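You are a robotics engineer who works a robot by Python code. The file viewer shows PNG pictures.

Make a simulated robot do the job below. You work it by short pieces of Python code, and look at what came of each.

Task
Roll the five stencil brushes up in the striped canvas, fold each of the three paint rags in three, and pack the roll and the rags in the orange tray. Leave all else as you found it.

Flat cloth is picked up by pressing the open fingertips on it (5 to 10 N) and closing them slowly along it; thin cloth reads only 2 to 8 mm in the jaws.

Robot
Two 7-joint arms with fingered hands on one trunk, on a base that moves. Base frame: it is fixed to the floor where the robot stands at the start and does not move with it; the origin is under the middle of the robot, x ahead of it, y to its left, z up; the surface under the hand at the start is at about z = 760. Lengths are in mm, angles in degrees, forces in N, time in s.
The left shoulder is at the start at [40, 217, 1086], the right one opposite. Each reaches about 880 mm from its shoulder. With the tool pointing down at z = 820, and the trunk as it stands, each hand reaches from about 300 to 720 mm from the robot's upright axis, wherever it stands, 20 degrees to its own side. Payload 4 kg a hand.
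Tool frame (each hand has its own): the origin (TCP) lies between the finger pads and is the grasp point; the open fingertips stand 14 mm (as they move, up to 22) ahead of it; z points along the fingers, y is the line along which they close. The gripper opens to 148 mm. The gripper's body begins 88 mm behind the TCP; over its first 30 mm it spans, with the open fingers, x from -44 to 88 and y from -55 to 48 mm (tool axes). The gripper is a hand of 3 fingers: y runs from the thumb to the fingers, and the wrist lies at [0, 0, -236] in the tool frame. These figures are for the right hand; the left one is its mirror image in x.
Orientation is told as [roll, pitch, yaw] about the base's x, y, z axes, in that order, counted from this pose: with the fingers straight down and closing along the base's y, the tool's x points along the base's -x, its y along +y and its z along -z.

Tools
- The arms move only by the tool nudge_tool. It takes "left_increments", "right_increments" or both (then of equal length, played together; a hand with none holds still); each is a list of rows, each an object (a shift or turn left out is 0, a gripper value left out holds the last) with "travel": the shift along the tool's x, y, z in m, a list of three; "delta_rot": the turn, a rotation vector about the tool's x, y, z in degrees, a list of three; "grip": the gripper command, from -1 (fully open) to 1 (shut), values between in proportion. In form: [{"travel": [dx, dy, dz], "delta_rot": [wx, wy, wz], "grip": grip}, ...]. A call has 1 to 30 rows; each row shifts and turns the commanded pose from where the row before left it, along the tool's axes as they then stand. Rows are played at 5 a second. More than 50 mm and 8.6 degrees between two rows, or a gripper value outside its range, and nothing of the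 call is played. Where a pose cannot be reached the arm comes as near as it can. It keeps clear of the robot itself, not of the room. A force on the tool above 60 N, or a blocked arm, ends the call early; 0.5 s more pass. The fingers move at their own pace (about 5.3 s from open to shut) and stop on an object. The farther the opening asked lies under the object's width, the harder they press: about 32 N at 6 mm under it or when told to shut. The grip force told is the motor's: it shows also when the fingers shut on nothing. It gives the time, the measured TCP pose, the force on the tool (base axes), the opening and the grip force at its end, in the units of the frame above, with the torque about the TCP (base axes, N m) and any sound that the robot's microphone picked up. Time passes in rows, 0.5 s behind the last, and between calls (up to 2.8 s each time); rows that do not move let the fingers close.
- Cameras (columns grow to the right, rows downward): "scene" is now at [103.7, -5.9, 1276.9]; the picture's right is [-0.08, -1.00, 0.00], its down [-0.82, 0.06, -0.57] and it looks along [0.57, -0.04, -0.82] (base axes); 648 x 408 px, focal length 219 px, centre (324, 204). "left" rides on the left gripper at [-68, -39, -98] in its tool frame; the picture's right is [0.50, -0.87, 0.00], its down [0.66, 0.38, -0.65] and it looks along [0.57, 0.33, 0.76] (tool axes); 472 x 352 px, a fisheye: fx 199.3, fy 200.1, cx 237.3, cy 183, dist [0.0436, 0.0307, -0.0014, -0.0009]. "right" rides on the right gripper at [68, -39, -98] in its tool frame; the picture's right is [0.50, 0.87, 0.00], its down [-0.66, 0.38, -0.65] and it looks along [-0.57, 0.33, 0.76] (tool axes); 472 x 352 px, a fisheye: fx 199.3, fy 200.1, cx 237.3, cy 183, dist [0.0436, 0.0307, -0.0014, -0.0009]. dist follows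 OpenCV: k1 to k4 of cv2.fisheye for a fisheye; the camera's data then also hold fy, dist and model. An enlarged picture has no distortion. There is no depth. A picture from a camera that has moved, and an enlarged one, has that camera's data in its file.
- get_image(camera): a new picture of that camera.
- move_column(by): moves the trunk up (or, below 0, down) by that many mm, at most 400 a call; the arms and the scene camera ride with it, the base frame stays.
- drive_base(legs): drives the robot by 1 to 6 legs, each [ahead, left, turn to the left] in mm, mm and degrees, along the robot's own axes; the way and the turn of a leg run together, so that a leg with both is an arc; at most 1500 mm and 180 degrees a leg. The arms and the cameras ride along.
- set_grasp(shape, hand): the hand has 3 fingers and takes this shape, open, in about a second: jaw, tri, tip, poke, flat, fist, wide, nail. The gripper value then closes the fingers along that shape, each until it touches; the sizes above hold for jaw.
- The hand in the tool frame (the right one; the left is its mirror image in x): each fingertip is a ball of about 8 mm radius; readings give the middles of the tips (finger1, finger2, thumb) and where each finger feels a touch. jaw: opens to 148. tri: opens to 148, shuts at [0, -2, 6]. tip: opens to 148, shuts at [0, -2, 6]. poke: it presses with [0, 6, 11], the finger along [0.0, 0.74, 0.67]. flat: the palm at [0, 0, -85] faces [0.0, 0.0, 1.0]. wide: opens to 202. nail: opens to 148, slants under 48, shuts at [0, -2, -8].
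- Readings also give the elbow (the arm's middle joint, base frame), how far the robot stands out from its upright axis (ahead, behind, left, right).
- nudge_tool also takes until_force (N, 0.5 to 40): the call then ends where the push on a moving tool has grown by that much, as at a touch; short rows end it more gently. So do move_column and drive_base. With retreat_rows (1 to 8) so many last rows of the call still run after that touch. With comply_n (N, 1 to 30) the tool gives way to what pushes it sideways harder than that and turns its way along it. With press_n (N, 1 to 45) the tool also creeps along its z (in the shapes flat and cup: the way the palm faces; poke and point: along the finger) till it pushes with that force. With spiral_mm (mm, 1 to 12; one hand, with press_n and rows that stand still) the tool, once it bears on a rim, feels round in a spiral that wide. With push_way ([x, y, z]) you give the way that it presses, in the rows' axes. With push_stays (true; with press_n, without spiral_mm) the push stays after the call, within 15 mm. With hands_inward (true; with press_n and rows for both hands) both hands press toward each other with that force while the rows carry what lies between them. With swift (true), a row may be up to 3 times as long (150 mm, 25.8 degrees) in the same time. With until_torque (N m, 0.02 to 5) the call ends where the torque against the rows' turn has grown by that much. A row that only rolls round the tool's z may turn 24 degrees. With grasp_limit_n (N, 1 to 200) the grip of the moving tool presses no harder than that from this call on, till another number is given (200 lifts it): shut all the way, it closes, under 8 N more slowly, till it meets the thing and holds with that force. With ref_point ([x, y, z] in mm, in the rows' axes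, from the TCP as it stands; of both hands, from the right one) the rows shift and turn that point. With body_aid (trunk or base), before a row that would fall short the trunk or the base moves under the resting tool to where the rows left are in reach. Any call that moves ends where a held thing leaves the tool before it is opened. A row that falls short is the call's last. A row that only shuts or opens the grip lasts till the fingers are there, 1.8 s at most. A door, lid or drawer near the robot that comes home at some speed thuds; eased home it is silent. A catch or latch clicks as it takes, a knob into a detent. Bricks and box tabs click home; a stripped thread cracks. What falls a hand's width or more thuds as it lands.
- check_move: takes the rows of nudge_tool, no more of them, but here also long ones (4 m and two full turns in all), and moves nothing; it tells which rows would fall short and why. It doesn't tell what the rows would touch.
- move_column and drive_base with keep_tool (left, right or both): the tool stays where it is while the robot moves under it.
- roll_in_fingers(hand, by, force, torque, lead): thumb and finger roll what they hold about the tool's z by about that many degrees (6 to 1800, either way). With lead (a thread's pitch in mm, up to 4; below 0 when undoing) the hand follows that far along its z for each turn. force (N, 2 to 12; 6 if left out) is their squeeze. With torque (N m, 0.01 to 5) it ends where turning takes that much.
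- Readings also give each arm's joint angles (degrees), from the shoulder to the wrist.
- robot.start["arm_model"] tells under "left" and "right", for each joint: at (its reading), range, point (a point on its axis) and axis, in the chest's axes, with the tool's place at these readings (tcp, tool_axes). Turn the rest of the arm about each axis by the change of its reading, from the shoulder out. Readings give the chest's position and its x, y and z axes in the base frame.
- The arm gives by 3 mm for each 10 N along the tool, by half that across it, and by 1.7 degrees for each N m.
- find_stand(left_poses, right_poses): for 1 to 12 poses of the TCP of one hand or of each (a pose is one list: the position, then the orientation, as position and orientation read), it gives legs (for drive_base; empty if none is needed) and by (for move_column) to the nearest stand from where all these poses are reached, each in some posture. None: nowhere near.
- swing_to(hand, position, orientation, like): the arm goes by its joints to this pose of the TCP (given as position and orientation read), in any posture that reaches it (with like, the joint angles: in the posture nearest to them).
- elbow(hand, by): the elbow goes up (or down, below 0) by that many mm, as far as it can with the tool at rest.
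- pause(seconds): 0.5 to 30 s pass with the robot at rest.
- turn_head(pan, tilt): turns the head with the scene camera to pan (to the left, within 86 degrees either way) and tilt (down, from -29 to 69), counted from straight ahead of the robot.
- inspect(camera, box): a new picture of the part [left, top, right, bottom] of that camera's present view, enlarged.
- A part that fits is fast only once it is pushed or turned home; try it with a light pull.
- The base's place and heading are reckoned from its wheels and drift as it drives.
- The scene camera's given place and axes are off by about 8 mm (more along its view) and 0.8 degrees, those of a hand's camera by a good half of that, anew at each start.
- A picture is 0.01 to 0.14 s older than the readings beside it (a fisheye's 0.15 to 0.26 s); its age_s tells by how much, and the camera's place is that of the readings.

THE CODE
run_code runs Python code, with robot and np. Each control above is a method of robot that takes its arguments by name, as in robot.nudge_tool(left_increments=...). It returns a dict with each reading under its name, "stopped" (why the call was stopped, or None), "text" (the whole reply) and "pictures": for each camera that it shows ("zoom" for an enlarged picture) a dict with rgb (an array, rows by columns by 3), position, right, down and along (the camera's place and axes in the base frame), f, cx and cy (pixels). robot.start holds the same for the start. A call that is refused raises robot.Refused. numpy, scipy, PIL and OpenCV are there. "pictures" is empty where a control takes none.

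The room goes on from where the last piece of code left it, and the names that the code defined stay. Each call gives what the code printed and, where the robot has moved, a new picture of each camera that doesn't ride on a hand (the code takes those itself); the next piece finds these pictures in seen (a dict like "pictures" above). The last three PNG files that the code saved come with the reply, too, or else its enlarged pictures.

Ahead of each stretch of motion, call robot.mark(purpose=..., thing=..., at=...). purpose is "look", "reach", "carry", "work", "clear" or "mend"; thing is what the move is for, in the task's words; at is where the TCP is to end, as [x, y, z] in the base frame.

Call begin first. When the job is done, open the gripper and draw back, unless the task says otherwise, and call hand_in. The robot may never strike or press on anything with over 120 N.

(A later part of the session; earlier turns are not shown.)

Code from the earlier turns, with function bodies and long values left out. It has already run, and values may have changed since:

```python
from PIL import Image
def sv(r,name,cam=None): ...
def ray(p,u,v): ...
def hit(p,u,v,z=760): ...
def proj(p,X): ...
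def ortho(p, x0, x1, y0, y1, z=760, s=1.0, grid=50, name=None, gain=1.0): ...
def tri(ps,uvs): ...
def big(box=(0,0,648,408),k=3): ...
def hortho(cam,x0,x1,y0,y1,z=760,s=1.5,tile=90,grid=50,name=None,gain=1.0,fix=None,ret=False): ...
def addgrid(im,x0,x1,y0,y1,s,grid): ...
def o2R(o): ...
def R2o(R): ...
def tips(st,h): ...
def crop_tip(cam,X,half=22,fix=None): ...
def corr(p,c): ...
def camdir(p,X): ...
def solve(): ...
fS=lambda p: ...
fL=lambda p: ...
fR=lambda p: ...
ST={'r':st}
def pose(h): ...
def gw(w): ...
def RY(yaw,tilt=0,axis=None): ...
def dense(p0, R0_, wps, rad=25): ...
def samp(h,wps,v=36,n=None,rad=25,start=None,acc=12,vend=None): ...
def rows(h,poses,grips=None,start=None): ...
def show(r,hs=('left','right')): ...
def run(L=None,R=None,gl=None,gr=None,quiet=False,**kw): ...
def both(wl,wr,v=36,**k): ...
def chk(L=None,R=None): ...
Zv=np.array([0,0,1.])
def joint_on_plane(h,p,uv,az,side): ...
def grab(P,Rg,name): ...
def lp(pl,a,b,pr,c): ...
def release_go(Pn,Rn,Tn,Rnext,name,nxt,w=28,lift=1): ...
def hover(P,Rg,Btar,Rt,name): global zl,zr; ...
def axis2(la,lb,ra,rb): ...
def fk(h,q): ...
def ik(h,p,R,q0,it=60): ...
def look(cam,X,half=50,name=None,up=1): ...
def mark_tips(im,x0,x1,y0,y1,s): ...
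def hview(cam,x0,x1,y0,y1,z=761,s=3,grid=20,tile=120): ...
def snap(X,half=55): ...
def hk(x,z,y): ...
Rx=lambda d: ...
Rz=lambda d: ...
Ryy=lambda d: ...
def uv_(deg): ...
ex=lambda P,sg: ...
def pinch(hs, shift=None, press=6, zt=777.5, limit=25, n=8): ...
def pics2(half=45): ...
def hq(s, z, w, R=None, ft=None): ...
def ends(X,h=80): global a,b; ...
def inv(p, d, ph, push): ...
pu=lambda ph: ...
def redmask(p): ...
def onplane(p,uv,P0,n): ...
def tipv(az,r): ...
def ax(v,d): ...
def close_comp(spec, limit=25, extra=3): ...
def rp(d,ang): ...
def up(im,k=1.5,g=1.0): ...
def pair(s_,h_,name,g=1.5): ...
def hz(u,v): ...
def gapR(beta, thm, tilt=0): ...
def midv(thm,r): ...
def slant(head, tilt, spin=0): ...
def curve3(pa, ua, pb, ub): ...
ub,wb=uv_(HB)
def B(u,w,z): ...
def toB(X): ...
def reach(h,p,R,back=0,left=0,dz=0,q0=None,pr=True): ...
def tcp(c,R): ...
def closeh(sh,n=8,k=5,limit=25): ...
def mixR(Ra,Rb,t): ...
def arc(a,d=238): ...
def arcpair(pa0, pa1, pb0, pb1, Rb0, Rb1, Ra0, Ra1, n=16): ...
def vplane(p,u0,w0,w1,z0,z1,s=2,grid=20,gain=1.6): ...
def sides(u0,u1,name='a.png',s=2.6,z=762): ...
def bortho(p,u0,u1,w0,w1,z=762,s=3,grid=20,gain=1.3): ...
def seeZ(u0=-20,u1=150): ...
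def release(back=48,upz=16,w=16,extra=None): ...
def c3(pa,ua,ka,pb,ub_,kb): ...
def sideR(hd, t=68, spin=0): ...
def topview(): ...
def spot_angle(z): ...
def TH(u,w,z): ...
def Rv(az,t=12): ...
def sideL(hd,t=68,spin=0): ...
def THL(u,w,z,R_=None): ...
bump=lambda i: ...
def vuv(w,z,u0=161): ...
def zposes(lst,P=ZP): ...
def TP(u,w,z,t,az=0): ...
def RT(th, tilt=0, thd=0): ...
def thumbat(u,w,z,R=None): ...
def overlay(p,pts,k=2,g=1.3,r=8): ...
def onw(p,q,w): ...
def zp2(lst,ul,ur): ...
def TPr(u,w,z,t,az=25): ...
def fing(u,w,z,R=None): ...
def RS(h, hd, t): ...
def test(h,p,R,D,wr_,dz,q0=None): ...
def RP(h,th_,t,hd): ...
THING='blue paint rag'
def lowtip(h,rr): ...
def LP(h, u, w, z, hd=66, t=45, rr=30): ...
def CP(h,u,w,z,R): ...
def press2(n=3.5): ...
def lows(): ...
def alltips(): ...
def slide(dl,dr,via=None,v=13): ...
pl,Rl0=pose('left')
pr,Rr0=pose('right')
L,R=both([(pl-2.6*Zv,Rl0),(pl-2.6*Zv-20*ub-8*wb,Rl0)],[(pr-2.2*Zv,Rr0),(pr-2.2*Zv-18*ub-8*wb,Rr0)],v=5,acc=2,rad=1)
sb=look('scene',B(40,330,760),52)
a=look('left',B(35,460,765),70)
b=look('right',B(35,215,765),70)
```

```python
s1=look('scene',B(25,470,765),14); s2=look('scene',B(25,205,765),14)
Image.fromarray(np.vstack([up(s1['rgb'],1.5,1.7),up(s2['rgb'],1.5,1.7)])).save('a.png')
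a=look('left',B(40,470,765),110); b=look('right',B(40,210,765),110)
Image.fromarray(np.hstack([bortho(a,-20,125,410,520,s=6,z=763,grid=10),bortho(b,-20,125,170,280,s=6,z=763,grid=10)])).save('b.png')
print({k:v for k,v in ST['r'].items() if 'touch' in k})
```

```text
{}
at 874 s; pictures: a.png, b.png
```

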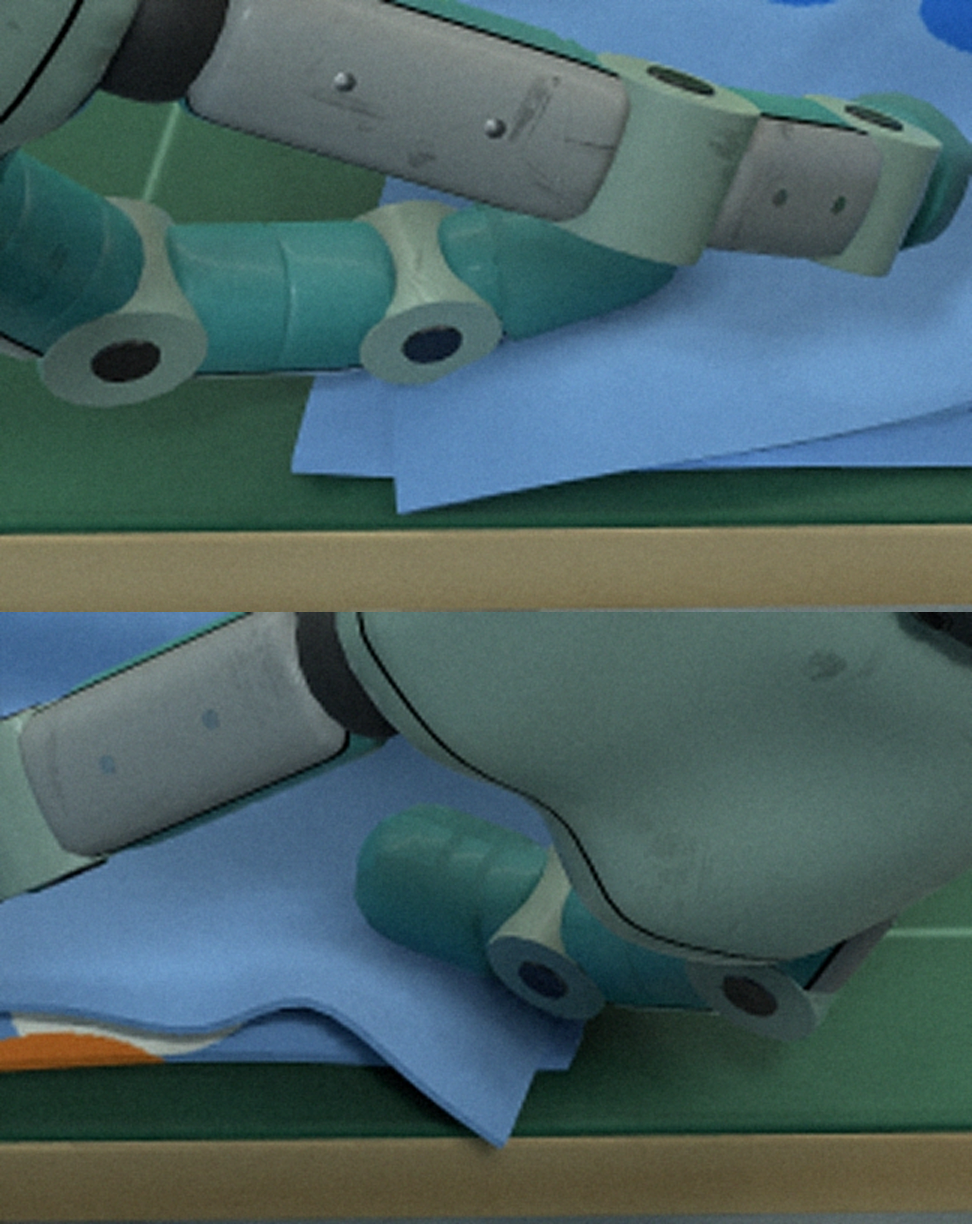

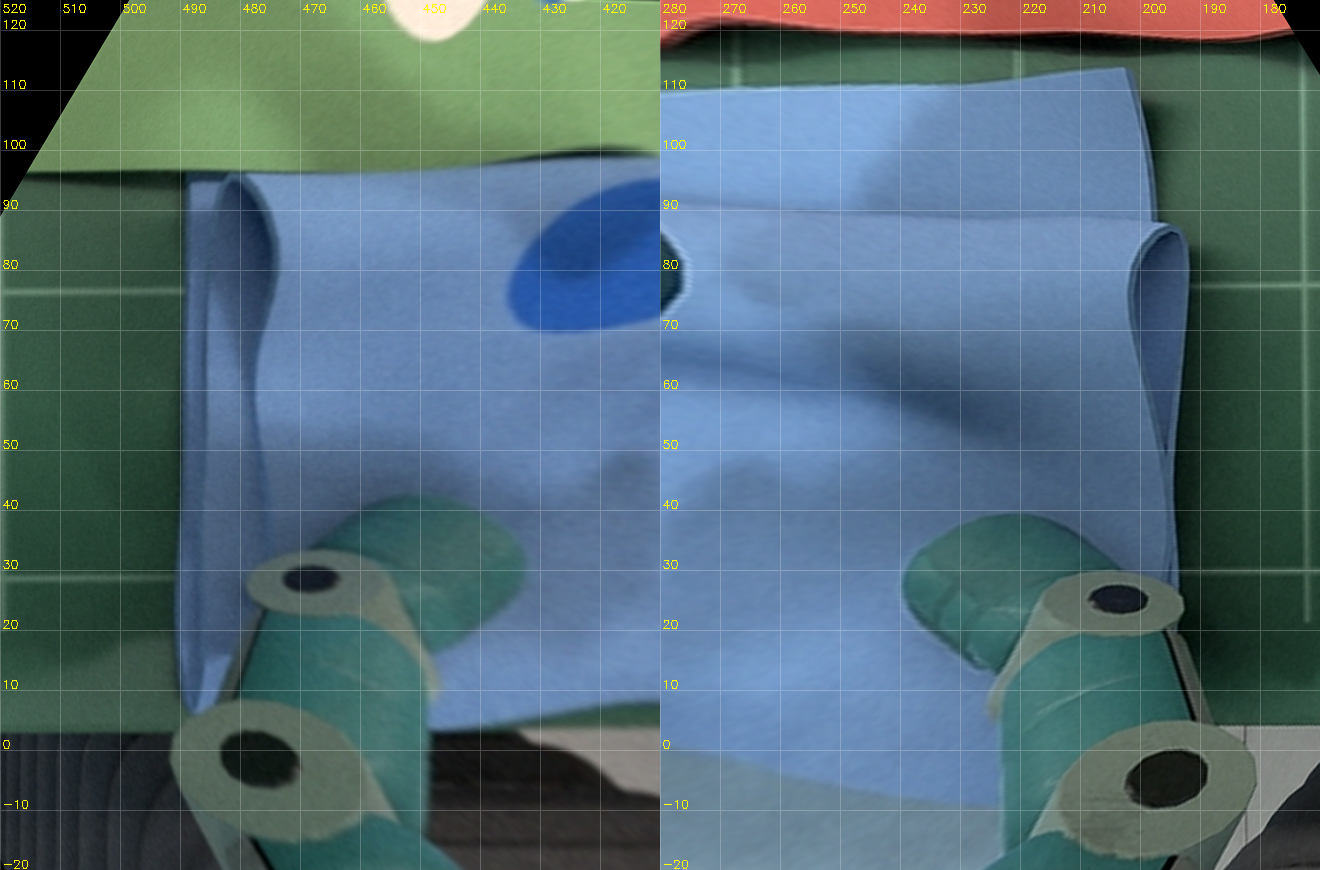

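```python
pl,Rl0=pose('left'); pr,Rr0=pose('right')
L=[(pl-Zv*3.6*k/2,Rl0) for k in (1,2,2,2)]; R=[(pr-Zv*4.2*k/2,Rr0) for k in (1,2,2,2)]
r=run(L,R); print(lows())
if abs(r['left_contact_force'][2])<16 and abs(r['right_contact_force'][2])<16:
    l0=L[-1]; r0=R[-1]; d=-8*ub-18*wb
    L=samp('left',[(pose('left')[0]+d-0.5*Zv,Rl0)],v=5,acc=2,n=6); R=samp('right',[(pose('right')[0]+d-0.5*Zv,Rr0)],v=5,acc=2,n=6)
    r=run(L,R); print(lows())
a=look('left',B(40,450,765),110); b=look('right',B(40,195,765),110)
Image.fromarray(np.hstack([bortho(a,-20,125,410,520,s=6,z=763,grid=10),bortho(b,-20,125,150,260,s=6,z=763,grid=10)])).save('b.png')
sb=look('scene',B(40,320,760),52)
Image.fromarray(bortho(sb,-50,140,150,510,z=762,s=3.4,gain=1.5)).save('a.png')
```

```text
left [275.5, 680.2, 791.3] [-20.1, 30.1, 90.6] F [1.0, 2.6, 7.4] w 43.6 gf 0.1 tips [[-24.8, 13.8, 5.8], [25.2, 15.6, 5.6], [0.5, -29.8, 6.5]]
right [303.4, 474.7, 791.1] [-20.0, -30.4, 105.9] F [-0.2, -2.6, 7.6] w 43.2 gf 0.1 tips [[24.0, 13.2, 5.4], [-26.2, 13.9, 6.4], [-0.1, -30.3, 5.7]]
 t 875.7 stopped None {'left_mean force': [1.27, 2.39, 7.04], 'right_mean force': [-0.32, -2.89, 6.8], "left joints allow a turn about the tool's z of": [210.0, -140.0], "right joints allow a turn about the tool's z of": [120.0, -310.0]}
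(array([ 34.1, 457.3, 770. ]), array([ 32.2, 215.2, 770.7]))
left [270.8, 663.4, 792.9] [-20.2, 30.1, 90.7] F [2.3, 6.4, 12.1] w 43.4 gf 0.1 tips [[-26.5, 14.1, 6.5], [25.2, 15.6, 5.6], [0.5, -29.8, 6.5]]
right [298.5, 458.2, 791.6] [-20.3, -30.7, 106.2] F [0.8, 1.8, 8.7] w 43.8 gf 0.0 tips [[25.1, 15.2, 4.8], [-26.2, 13.9, 6.4], [-0.1, -30.3, 5.7]]
 t 877.5 stopped None {"left joints allow a turn about the tool's z of": [230.0, -130.0], "right joints allow a turn about the tool's z of": [120.0, -310.0]}
(array([ 27.1, 442.4, 770.1]), array([ 23.1, 198.5, 770.4]))
at 878 s; pictures: scene, b.png, a.png
```

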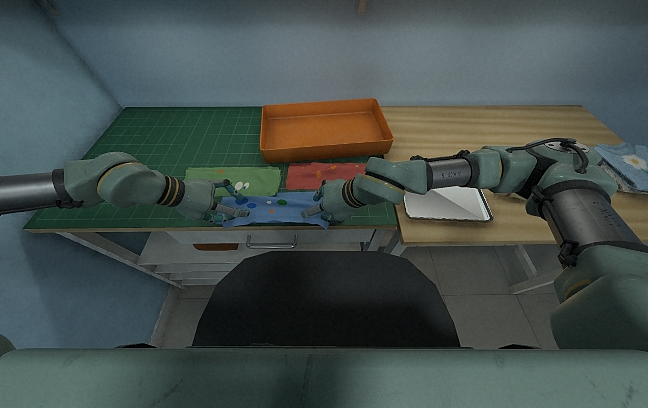

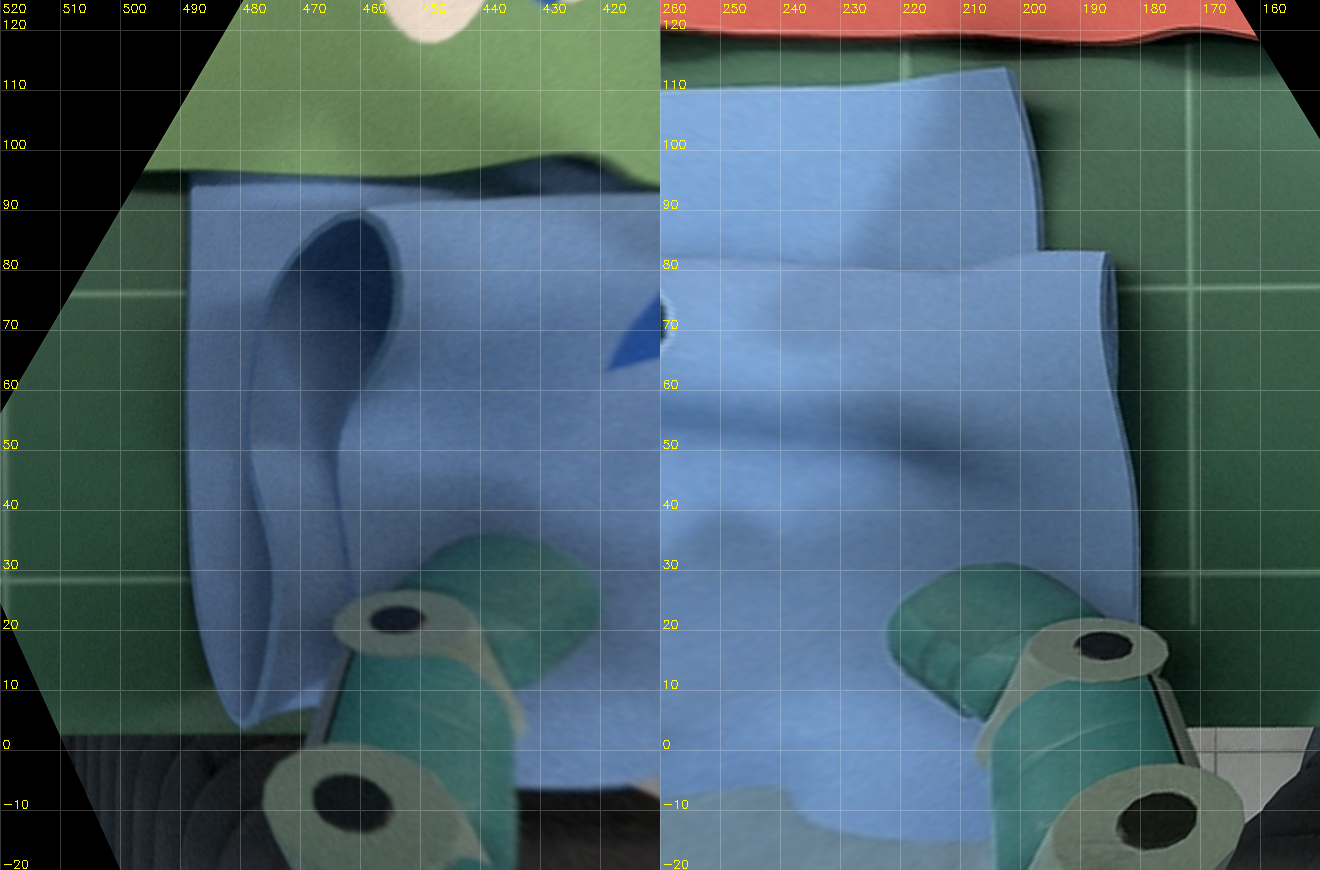

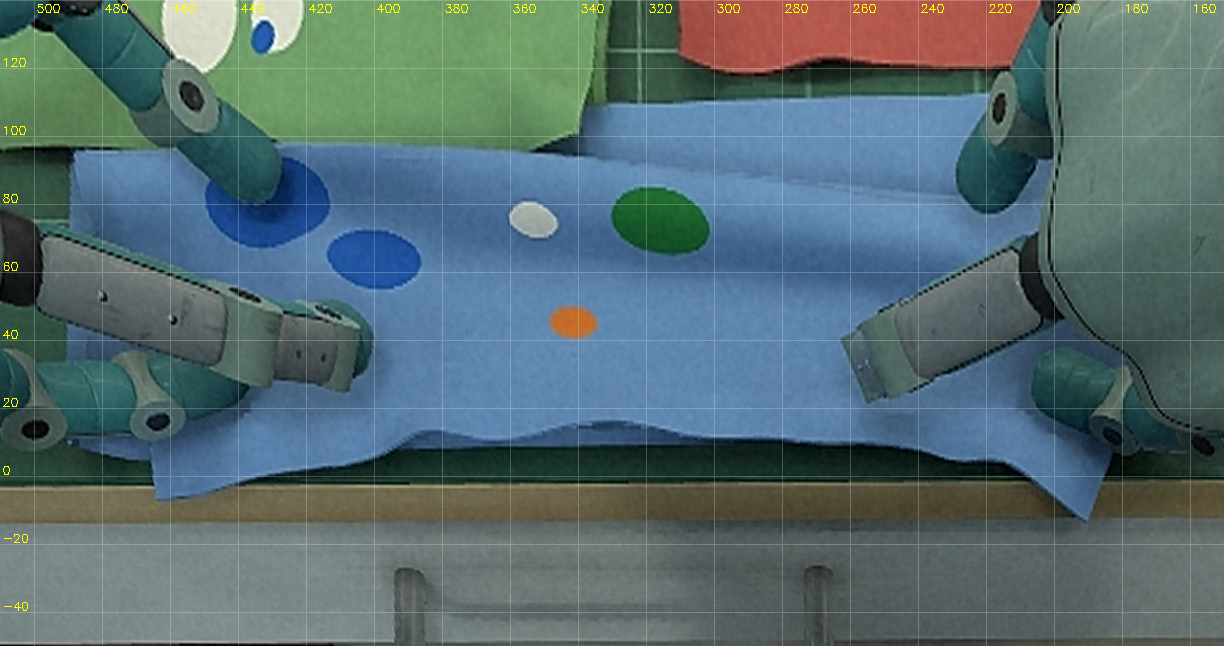

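```python
robot.mark(purpose='mend',thing=THING,at=[float(x) for x in pose('left')[0]+13*ub+22*wb])
pl,Rl0=pose('left'); pr,Rr0=pose('right')
L,R=both([(pl+6*ub+17*wb-1.5*Zv,Rl0),(pl+14*ub+25*wb-1.5*Zv,Rl0)],[(pr+8*ub+16*wb-1.5*Zv,Rr0),(pr+22*ub+24*wb-1.5*Zv,Rr0)],v=6,acc=2,rad=5)
r=run(L,R); print(lows())
a=look('left',B(40,460,765),110); b=look('right',B(40,210,765),110)
Image.fromarray(np.hstack([bortho(a,-20,125,410,520,s=6,z=763,grid=10),bortho(b,-20,125,170,280,s=6,z=763,grid=10)])).save('b.png')
sb=look('scene',B(40,330,760),52)
Image.fromarray(bortho(sb,-50,140,160,520,z=762,s=3.4,gain=1.5)).save('a.png')
```

```text
left [277.0, 683.2, 791.2] [-19.7, 30.8, 91.1] F [-5.0, -6.1, 11.8] w 43.8 gf 0.0 tips [[-24.2, 16.0, 4.9], [25.2, 15.6, 5.6], [0.5, -29.8, 6.5]]
right [314.0, 479.8, 792.5] [-19.3, -30.1, 105.6] F [-6.0, -7.4, 15.7] w 43.2 gf 0.0 tips [[26.4, 15.7, 6.3], [-26.2, 13.9, 6.4], [-0.1, -30.3, 5.7]]
 t 880.1 stopped None {"left joints allow a turn about the tool's z of": [200.0, -140.0], "right joints allow a turn about the tool's z of": [120.0, -310.0]}
(array([ 33.4, 459.6, 770.2]), array([ 41.3, 217.1, 769.6]))
at 880 s; pictures: scene, b.png, a.png
```

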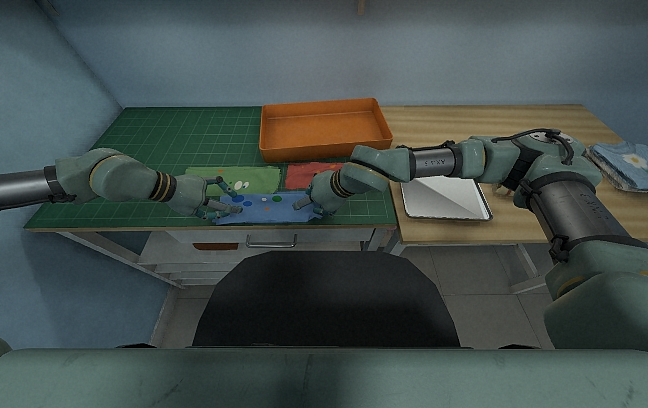

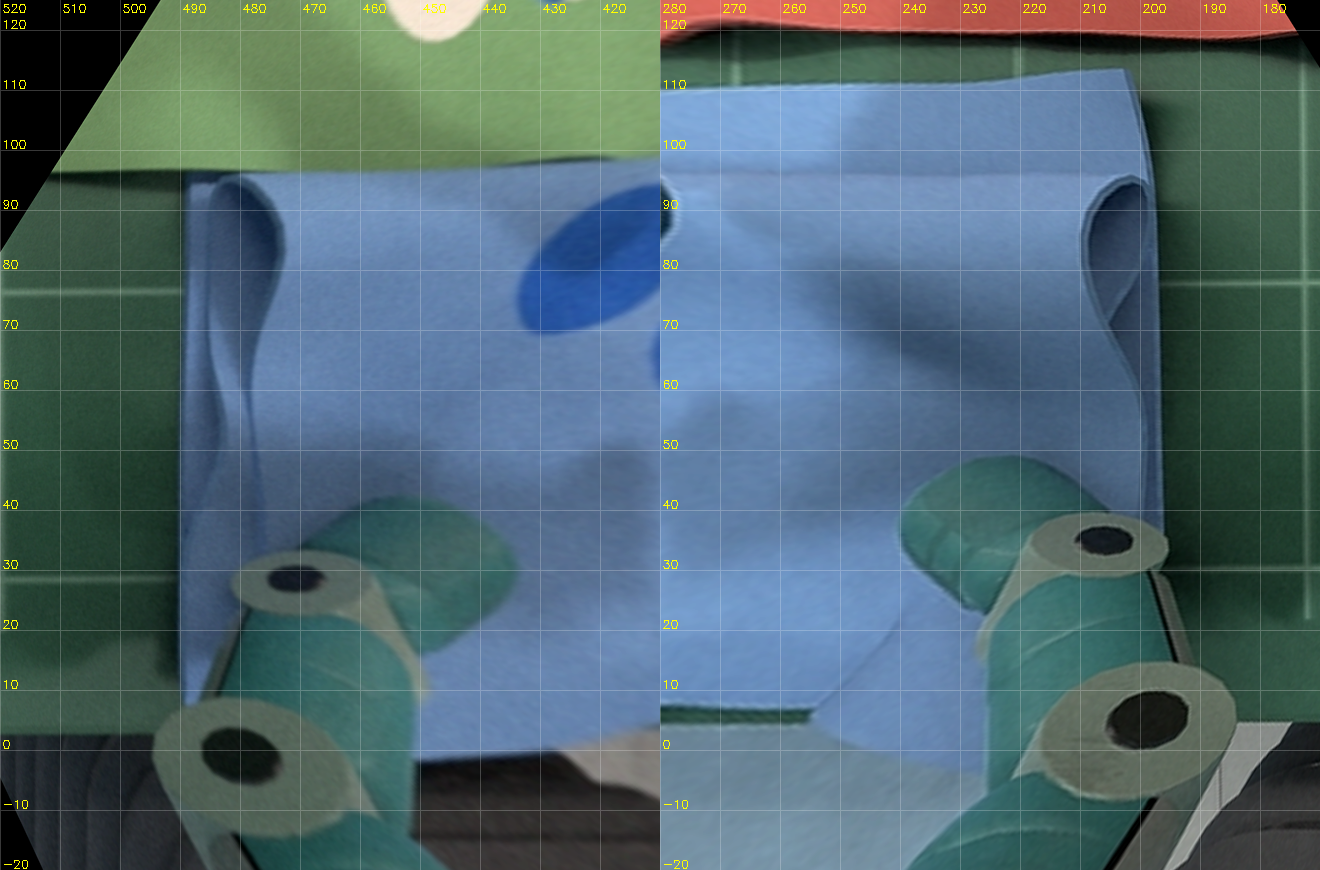

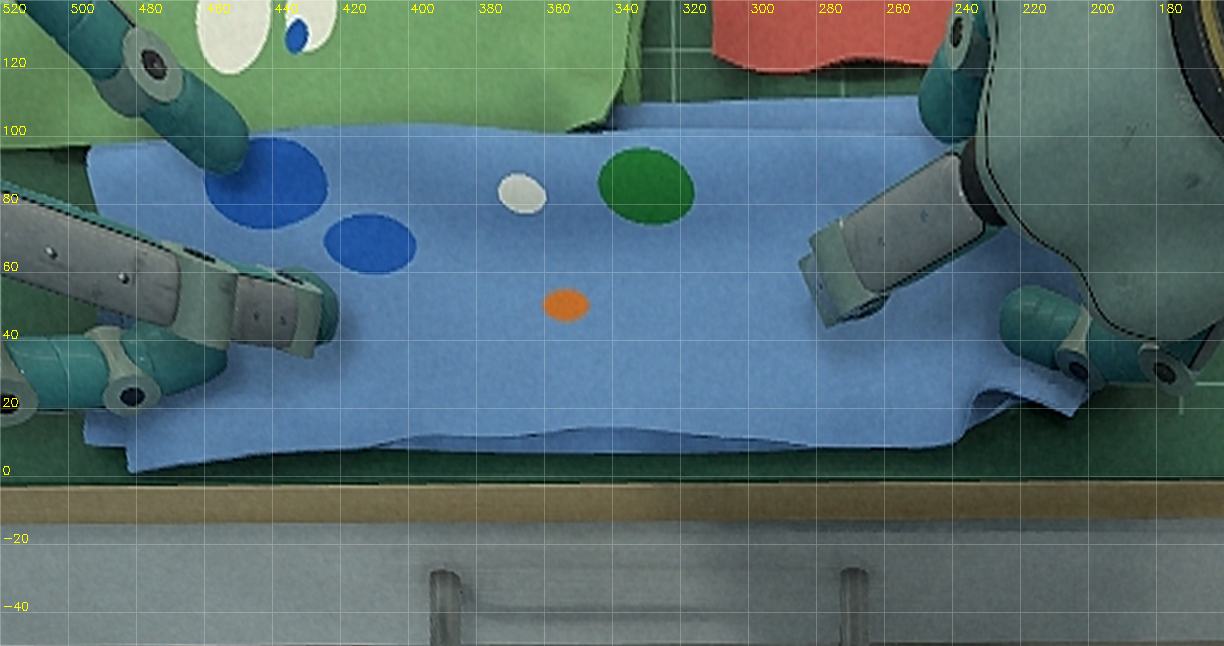

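```python
def RN(h,lean=22,fw=0,skew=0):
    R=RT(-30+skew,lean,90+skew) if h=='right' else RT(30+skew,lean,-90+skew)
    return ax(wb,-fw)@R if fw else R
def THP(h,u,w,z,R,rr=32): return (B(u,w,z)-R@tipv(-90,rr),R)
robot.mark(purpose='reach',thing=THING,at=[float(x) for x in THP('left',53,462,770.5,RN('left'))[0]])
pl,Rl0=pose('left'); pr,Rr0=pose('right')
L,R=both([(pl+16*Zv,Rl0),THP('left',53,462,792,RN('left'))],[(pr+16*Zv,Rr0),THP('right',57,226,792,RN('right'))],v=20,acc=6,rad=10); print(len(L))
if 'every row' in chk(L,R):
    r=run(L,R,gl=gw(48),gr=gw(48)); alltips()
    a=look('left',B(30,462,765),90); b=look('right',B(30,226,765),90)
    Image.fromarray(np.hstack([bortho(a,-20,125,410,520,s=6,z=764,grid=10),bortho(b,-20,125,170,280,s=6,z=764,grid=10)])).save('b.png')
    sb=look('scene',B(40,340,760),52)
    Image.fromarray(bortho(sb,-50,140,160,520,z=763,s=3.4,gain=1.5)).save('a.png')
```

```text
15
every row is in reach
left fingertips at the last pose, as now bent (base frame): [[233.0, 698.0, 788.0], [263.0, 662.0, 803.0], [283.0, 706.0, 786.0]]
right fingertips at the last pose, as now bent (base frame): [[269.0, 468.0, 785.0], [290.0, 512.0, 803.0], [322.0, 475.0, 785.0]]
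left [258.7, 691.3, 797.7] [11.1, 19.1, 130.0] F [1.2, -1.5, -1.9] w 47.2 gf 0.1 tips [[-28.2, 16.3, 6.2], [26.7, 15.7, 6.1], [-0.4, -32.1, 6.0]]
right [294.6, 482.3, 796.7] [11.4, -19.9, 66.1] F [-0.7, -1.3, -1.0] w 47.2 gf 0.1 tips [[27.6, 15.5, 6.5], [-28.4, 15.6, 5.5], [-0.4, -32.0, 6.3]]
 t 883.7 stopped None {"left joints allow a turn about the tool's z of": [230.0, -110.0], "right joints allow a turn about the tool's z of": [110.0, -290.0]}
left [[-0.0, 466.0, 786.0], [27.0, 422.0, 804.0], [55.0, 466.0, 786.0]]
right [[6.0, 229.0, 784.0], [34.0, 273.0, 804.0], [61.0, 229.0, 785.0]]
at 884 s; pictures: scene, b.png, a.png
```

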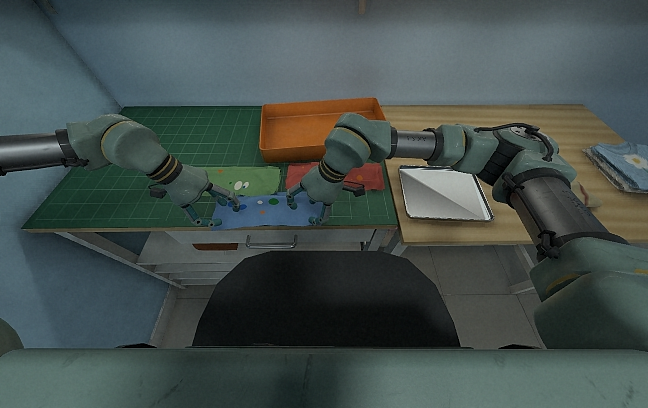

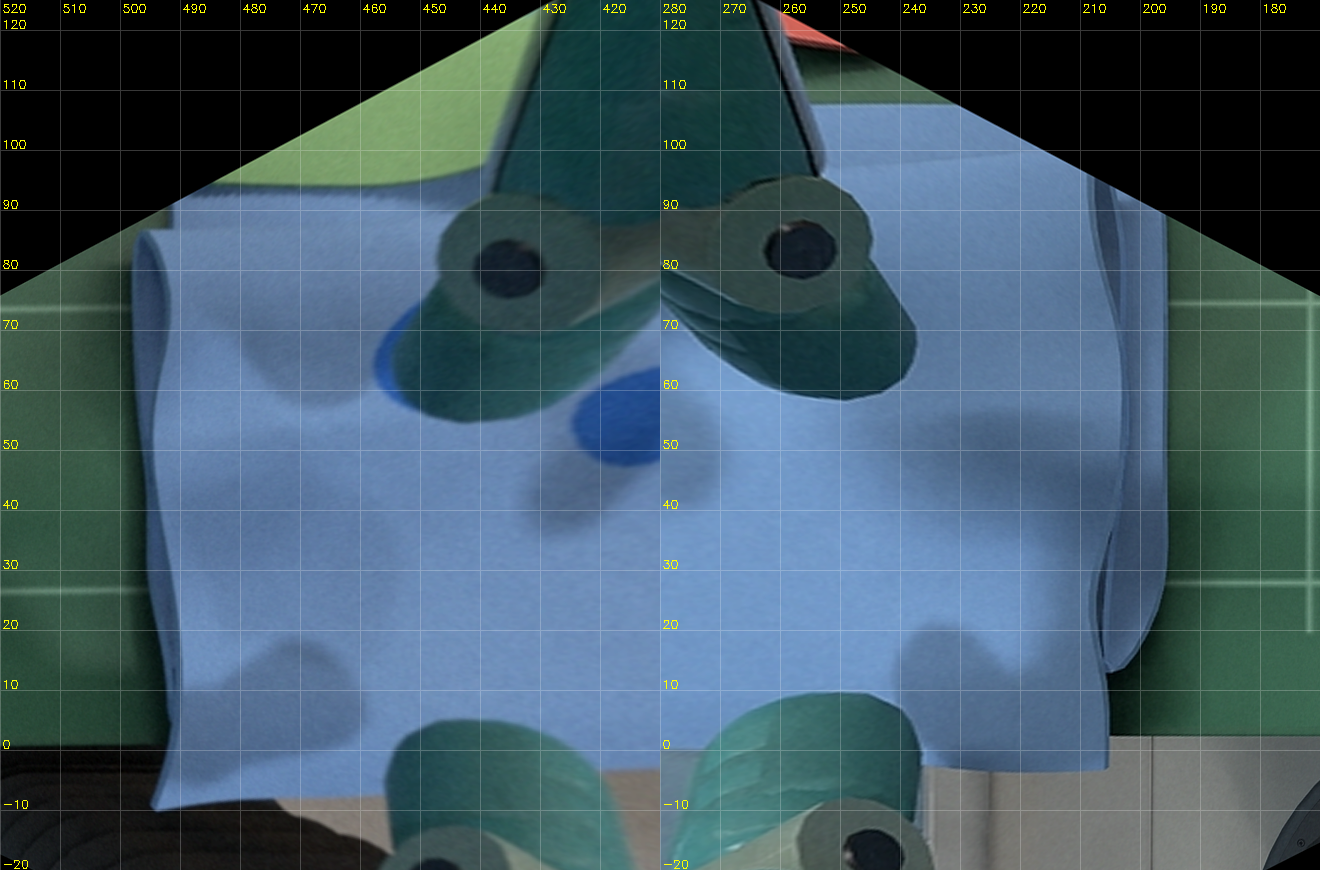

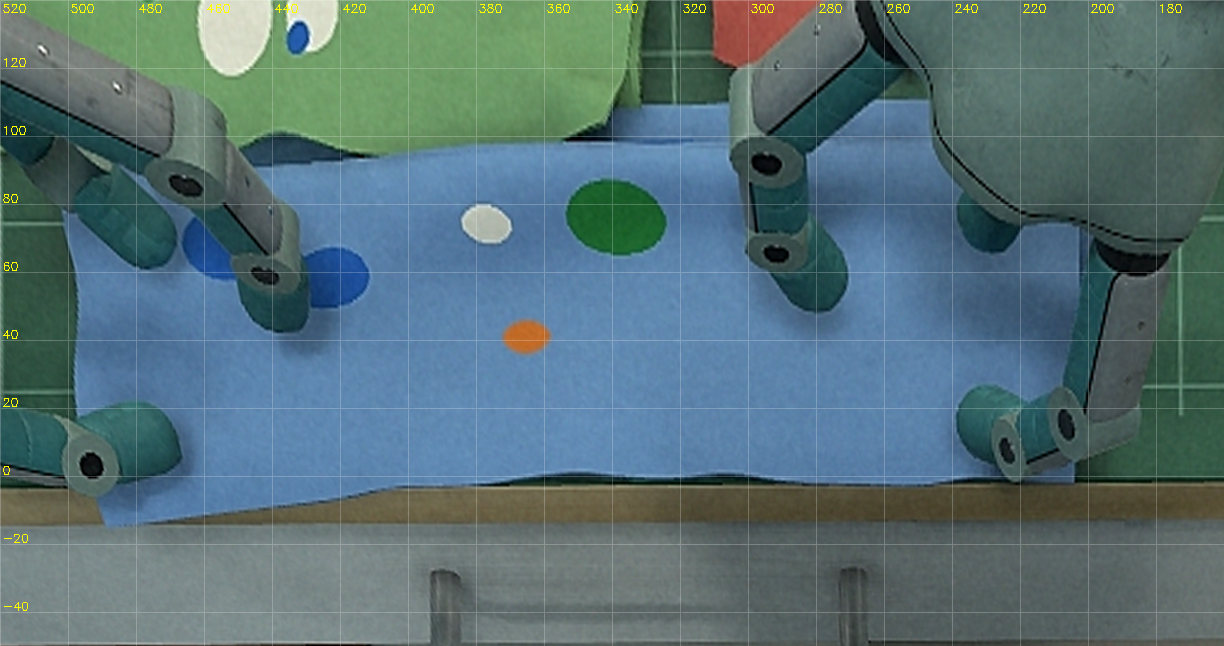

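```python
def pushpinch(rr=32,hs=('left','right'),limit=25,extra=4,over=0.):
    a={}; k=int(np.ceil((rr-9)/2.8))
    for h in hs:
        d=np.array([0,-1.,0])*(rr-9+over)
        a[h+'_increments']=[{'travel':[float(x) for x in d/k/1000] if i<k else [0,0,0],'grip':1} for i in range(k+extra)]
    r=robot.nudge_tool(**a,grasp_limit_n=limit); ST['r']=r; show(r,list(hs)); alltips(); return r
Rl_,Rr_=RN('left'),RN('right')
L,R=both([THP('left',43,463,779,Rl_),THP('left',43,463,771,Rl_),THP('left',55,461,770.8,Rl_)],[THP('right',49,231,779,Rr_),THP('right',49,231,771,Rr_),THP('right',60,228,770.8,Rr_)],v=4.5,acc=2.5,rad=2); print(len(L))
r=run(L,R,until_force=9); alltips()
a=look('left',B(30,462,765),90); b=look('right',B(30,226,765),90)
Image.fromarray(np.hstack([up(a['rgb'],1.4,1.3),up(b['rgb'],1.4,1.2)])).save('b.png')
```

```text
10
left [258.7, 686.6, 783.1] [11.5, 18.9, 130.1] F [-1.2, -1.4, 0.8] w 46.8 gf 0.1 tips [[-28.2, 16.3, 6.2], [26.7, 15.7, 6.1], [-0.4, -31.7, 5.7]]
right [293.7, 481.9, 782.9] [11.4, -18.8, 66.4] F [-2.1, -1.4, -0.6] w 48.4 gf 0.0 tips [[27.6, 15.5, 6.5], [-28.4, 15.6, 5.5], [-0.4, -32.0, 6.3]]
 t 886.2 stopped None {"left joints allow a turn about the tool's z of": [230.0, -110.0], "right joints allow a turn about the tool's z of": [110.0, -280.0]}
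left [[-1.0, 461.0, 771.0], [27.0, 417.0, 789.0], [54.0, 461.0, 772.0]]
right [[5.0, 228.0, 771.0], [33.0, 273.0, 790.0], [60.0, 229.0, 771.0]]
at 886 s; pictures: scene, b.png
```

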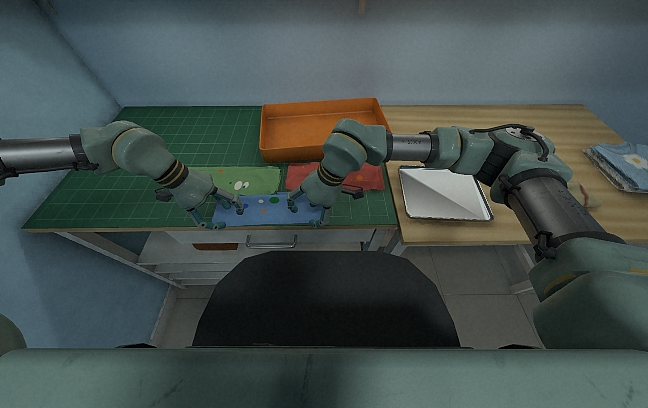

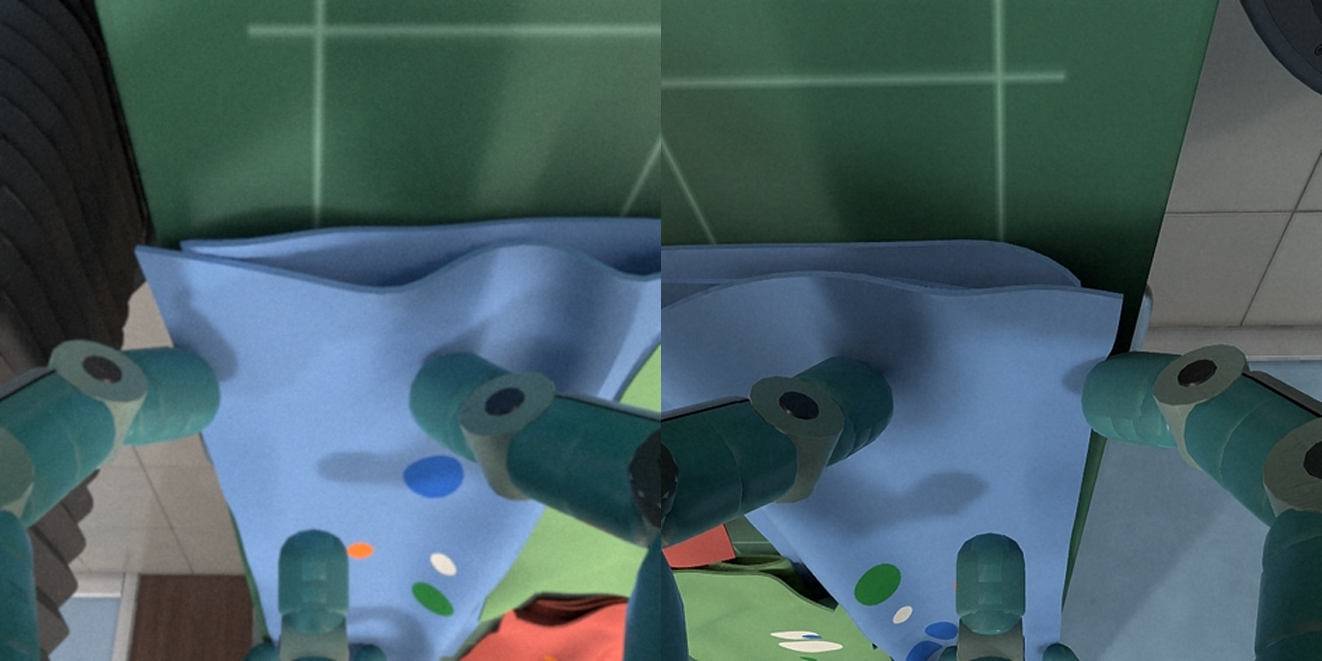

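```python
def pushpinch(rr=32,hs=('left','right'),limit=25,extra=4,over=0.,down=1.2):
    a={}; k=int(np.ceil((rr-9)/2.8))
    for h in hs:
        d=np.array([0,-1.,0])*(rr-9+over); dn=pose(h)[1].T@(-down*Zv)
        a[h+'_increments']=[{'travel':[float(x) for x in (d/k+(dn if i==0 else 0))/1000] if i<k else [0,0,0],'grip':1} for i in range(k+extra)]
    r=robot.nudge_tool(**a,grasp_limit_n=limit); ST['r']=r; show(r,list(hs)); alltips(); return r
robot.mark(purpose='reach',thing=THING,at=[float(x) for x in pose('left')[0]+20*ub])
r=pushpinch()
a=look('left',B(40,462,770),90); b=look('right',B(45,226,770),90)
Image.fromarray(np.hstack([up(a['rgb'],1.4,1.3),up(b['rgb'],1.4,1.2)])).save('b.png')
sb=look('scene',B(40,340,760),52)
Image.fromarray(up(sb['rgb'],2,1.5)).save('a.png')
```

```text
left [277.1, 699.5, 779.0] [11.7, 19.0, 130.1] F [-1.0, -2.4, 5.6] w 0.0 gf 24.8 tips [[-4.9, 7.9, 6.6], [6.8, 6.4, 7.7], [-0.1, -5.8, 6.1]]
right [314.3, 474.8, 778.9] [11.6, -18.8, 66.5] F [-3.0, -0.3, 3.6] w 0.0 gf 24.0 tips [[6.3, 7.9, 7.1], [-7.4, 2.0, 7.2], [0.0, -4.7, 6.9]]
 t 889.1 stopped None {'left_mean force': [-1.69, -2.5, 5.44], 'right_mean force': [-2.97, -0.14, 4.21], "left joints allow a turn about the tool's z of": [220.0, -110.0], "right joints allow a turn about the tool's z of": [110.0, -280.0]}
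left [[38.0, 456.0, 773.0], [45.0, 447.0, 775.0], [52.0, 459.0, 772.0]]
right [[41.0, 232.0, 772.0], [53.0, 240.0, 775.0], [55.0, 231.0, 772.0]]
at 889 s; pictures: scene, b.png, a.png
```

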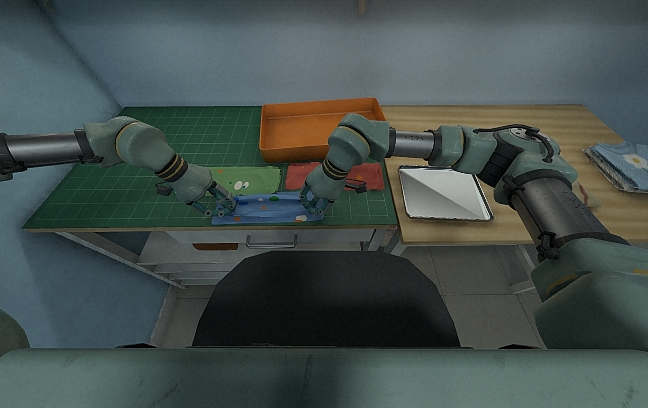

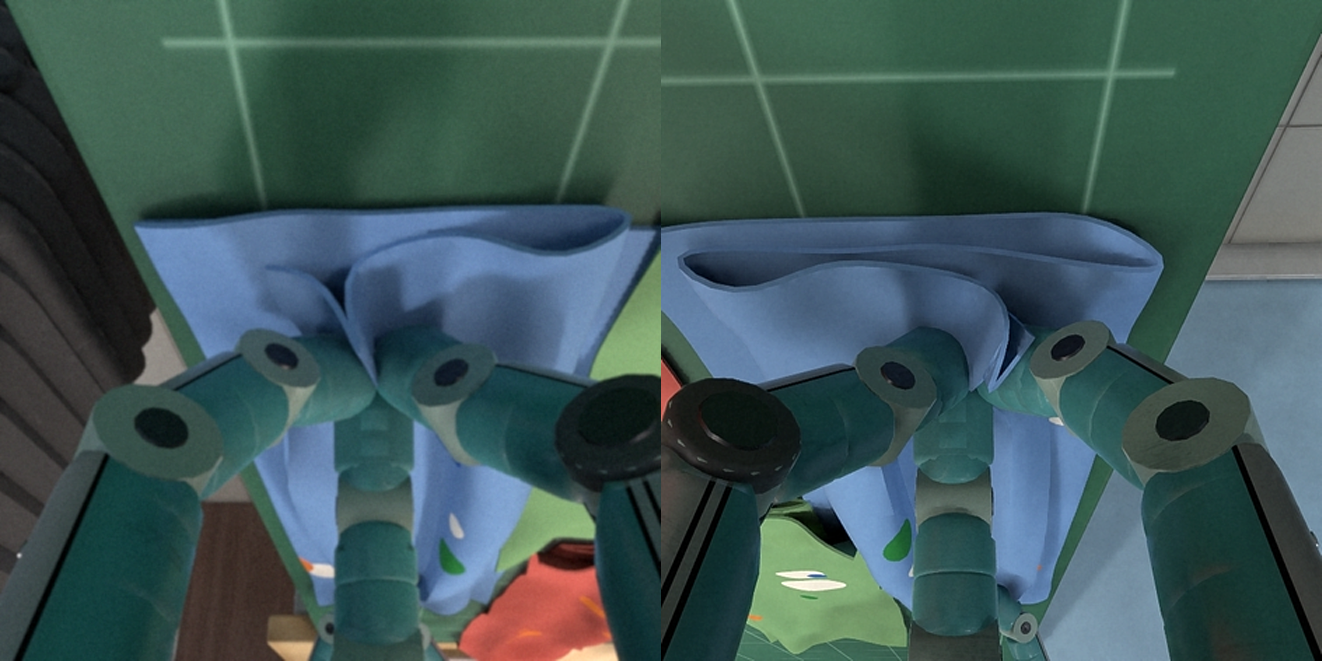

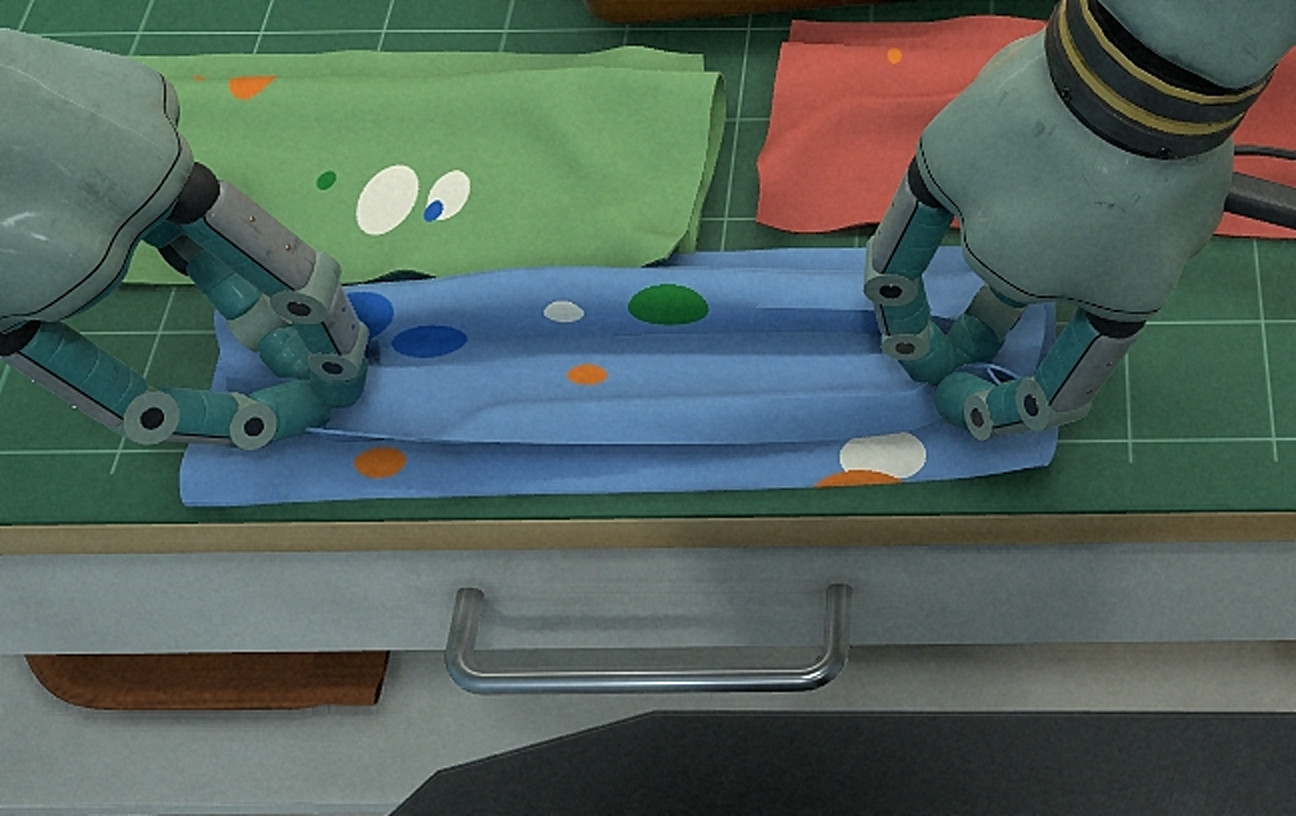

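```python
robot.mark(purpose='mend',thing=THING,at=[float(x) for x in pose('left')[0]-18*ub+25*Zv])
a_={}; k=8
for h in ('left','right'):
    d=np.array([0,1.,0])*21; upv=pose(h)[1].T@Zv
    rws=[{'travel':[float(x) for x in d/k/1000],'grip':gw(43)} for i in range(k)]+[{'grip':gw(43)}]
    rws+=[{'travel':[float(x) for x in upv*s_/1000]} for s_ in (4,7,9,6)]
    a_[h+'_increments']=rws
r=robot.nudge_tool(**a_); ST['r']=r; show(r); alltips()
a=look('left',B(40,470,765),95); b=look('right',B(45,216,765),95)
Image.fromarray(np.hstack([bortho(a,-20,125,410,520,s=6,z=763,grid=10),bortho(b,-20,125,170,280,s=6,z=763,grid=10)])).save('b.png')
sb=look('scene',B(40,340,760),52)
Image.fromarray(bortho(sb,-50,140,160,520,z=763,s=3.4,gain=1.5)).save('a.png')
```

```text
left [260.8, 687.3, 806.5] [11.6, 18.9, 130.1] F [0.7, 0.0, -2.1] w 42.4 gf 0.1 tips [[-26.0, 15.3, 6.3], [24.6, 14.0, 6.0], [-0.2, -30.2, 6.0]]
right [296.0, 480.7, 806.8] [11.4, -18.7, 66.4] F [-1.8, -1.4, -1.3] w 44.4 gf 0.2 tips [[24.5, 14.9, 6.3], [-26.9, 15.4, 6.1], [-0.7, -30.3, 5.0]]
 t 892.2 stopped None {"left joints allow a turn about the tool's z of": [230.0, -110.0], "right joints allow a turn about the tool's z of": [110.0, -280.0]}
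left [[3.0, 460.0, 795.0], [29.0, 420.0, 812.0], [55.0, 461.0, 795.0]]
right [[9.0, 229.0, 796.0], [34.0, 270.0, 813.0], [61.0, 228.0, 797.0]]
at 892 s; pictures: scene, b.png, a.png
```

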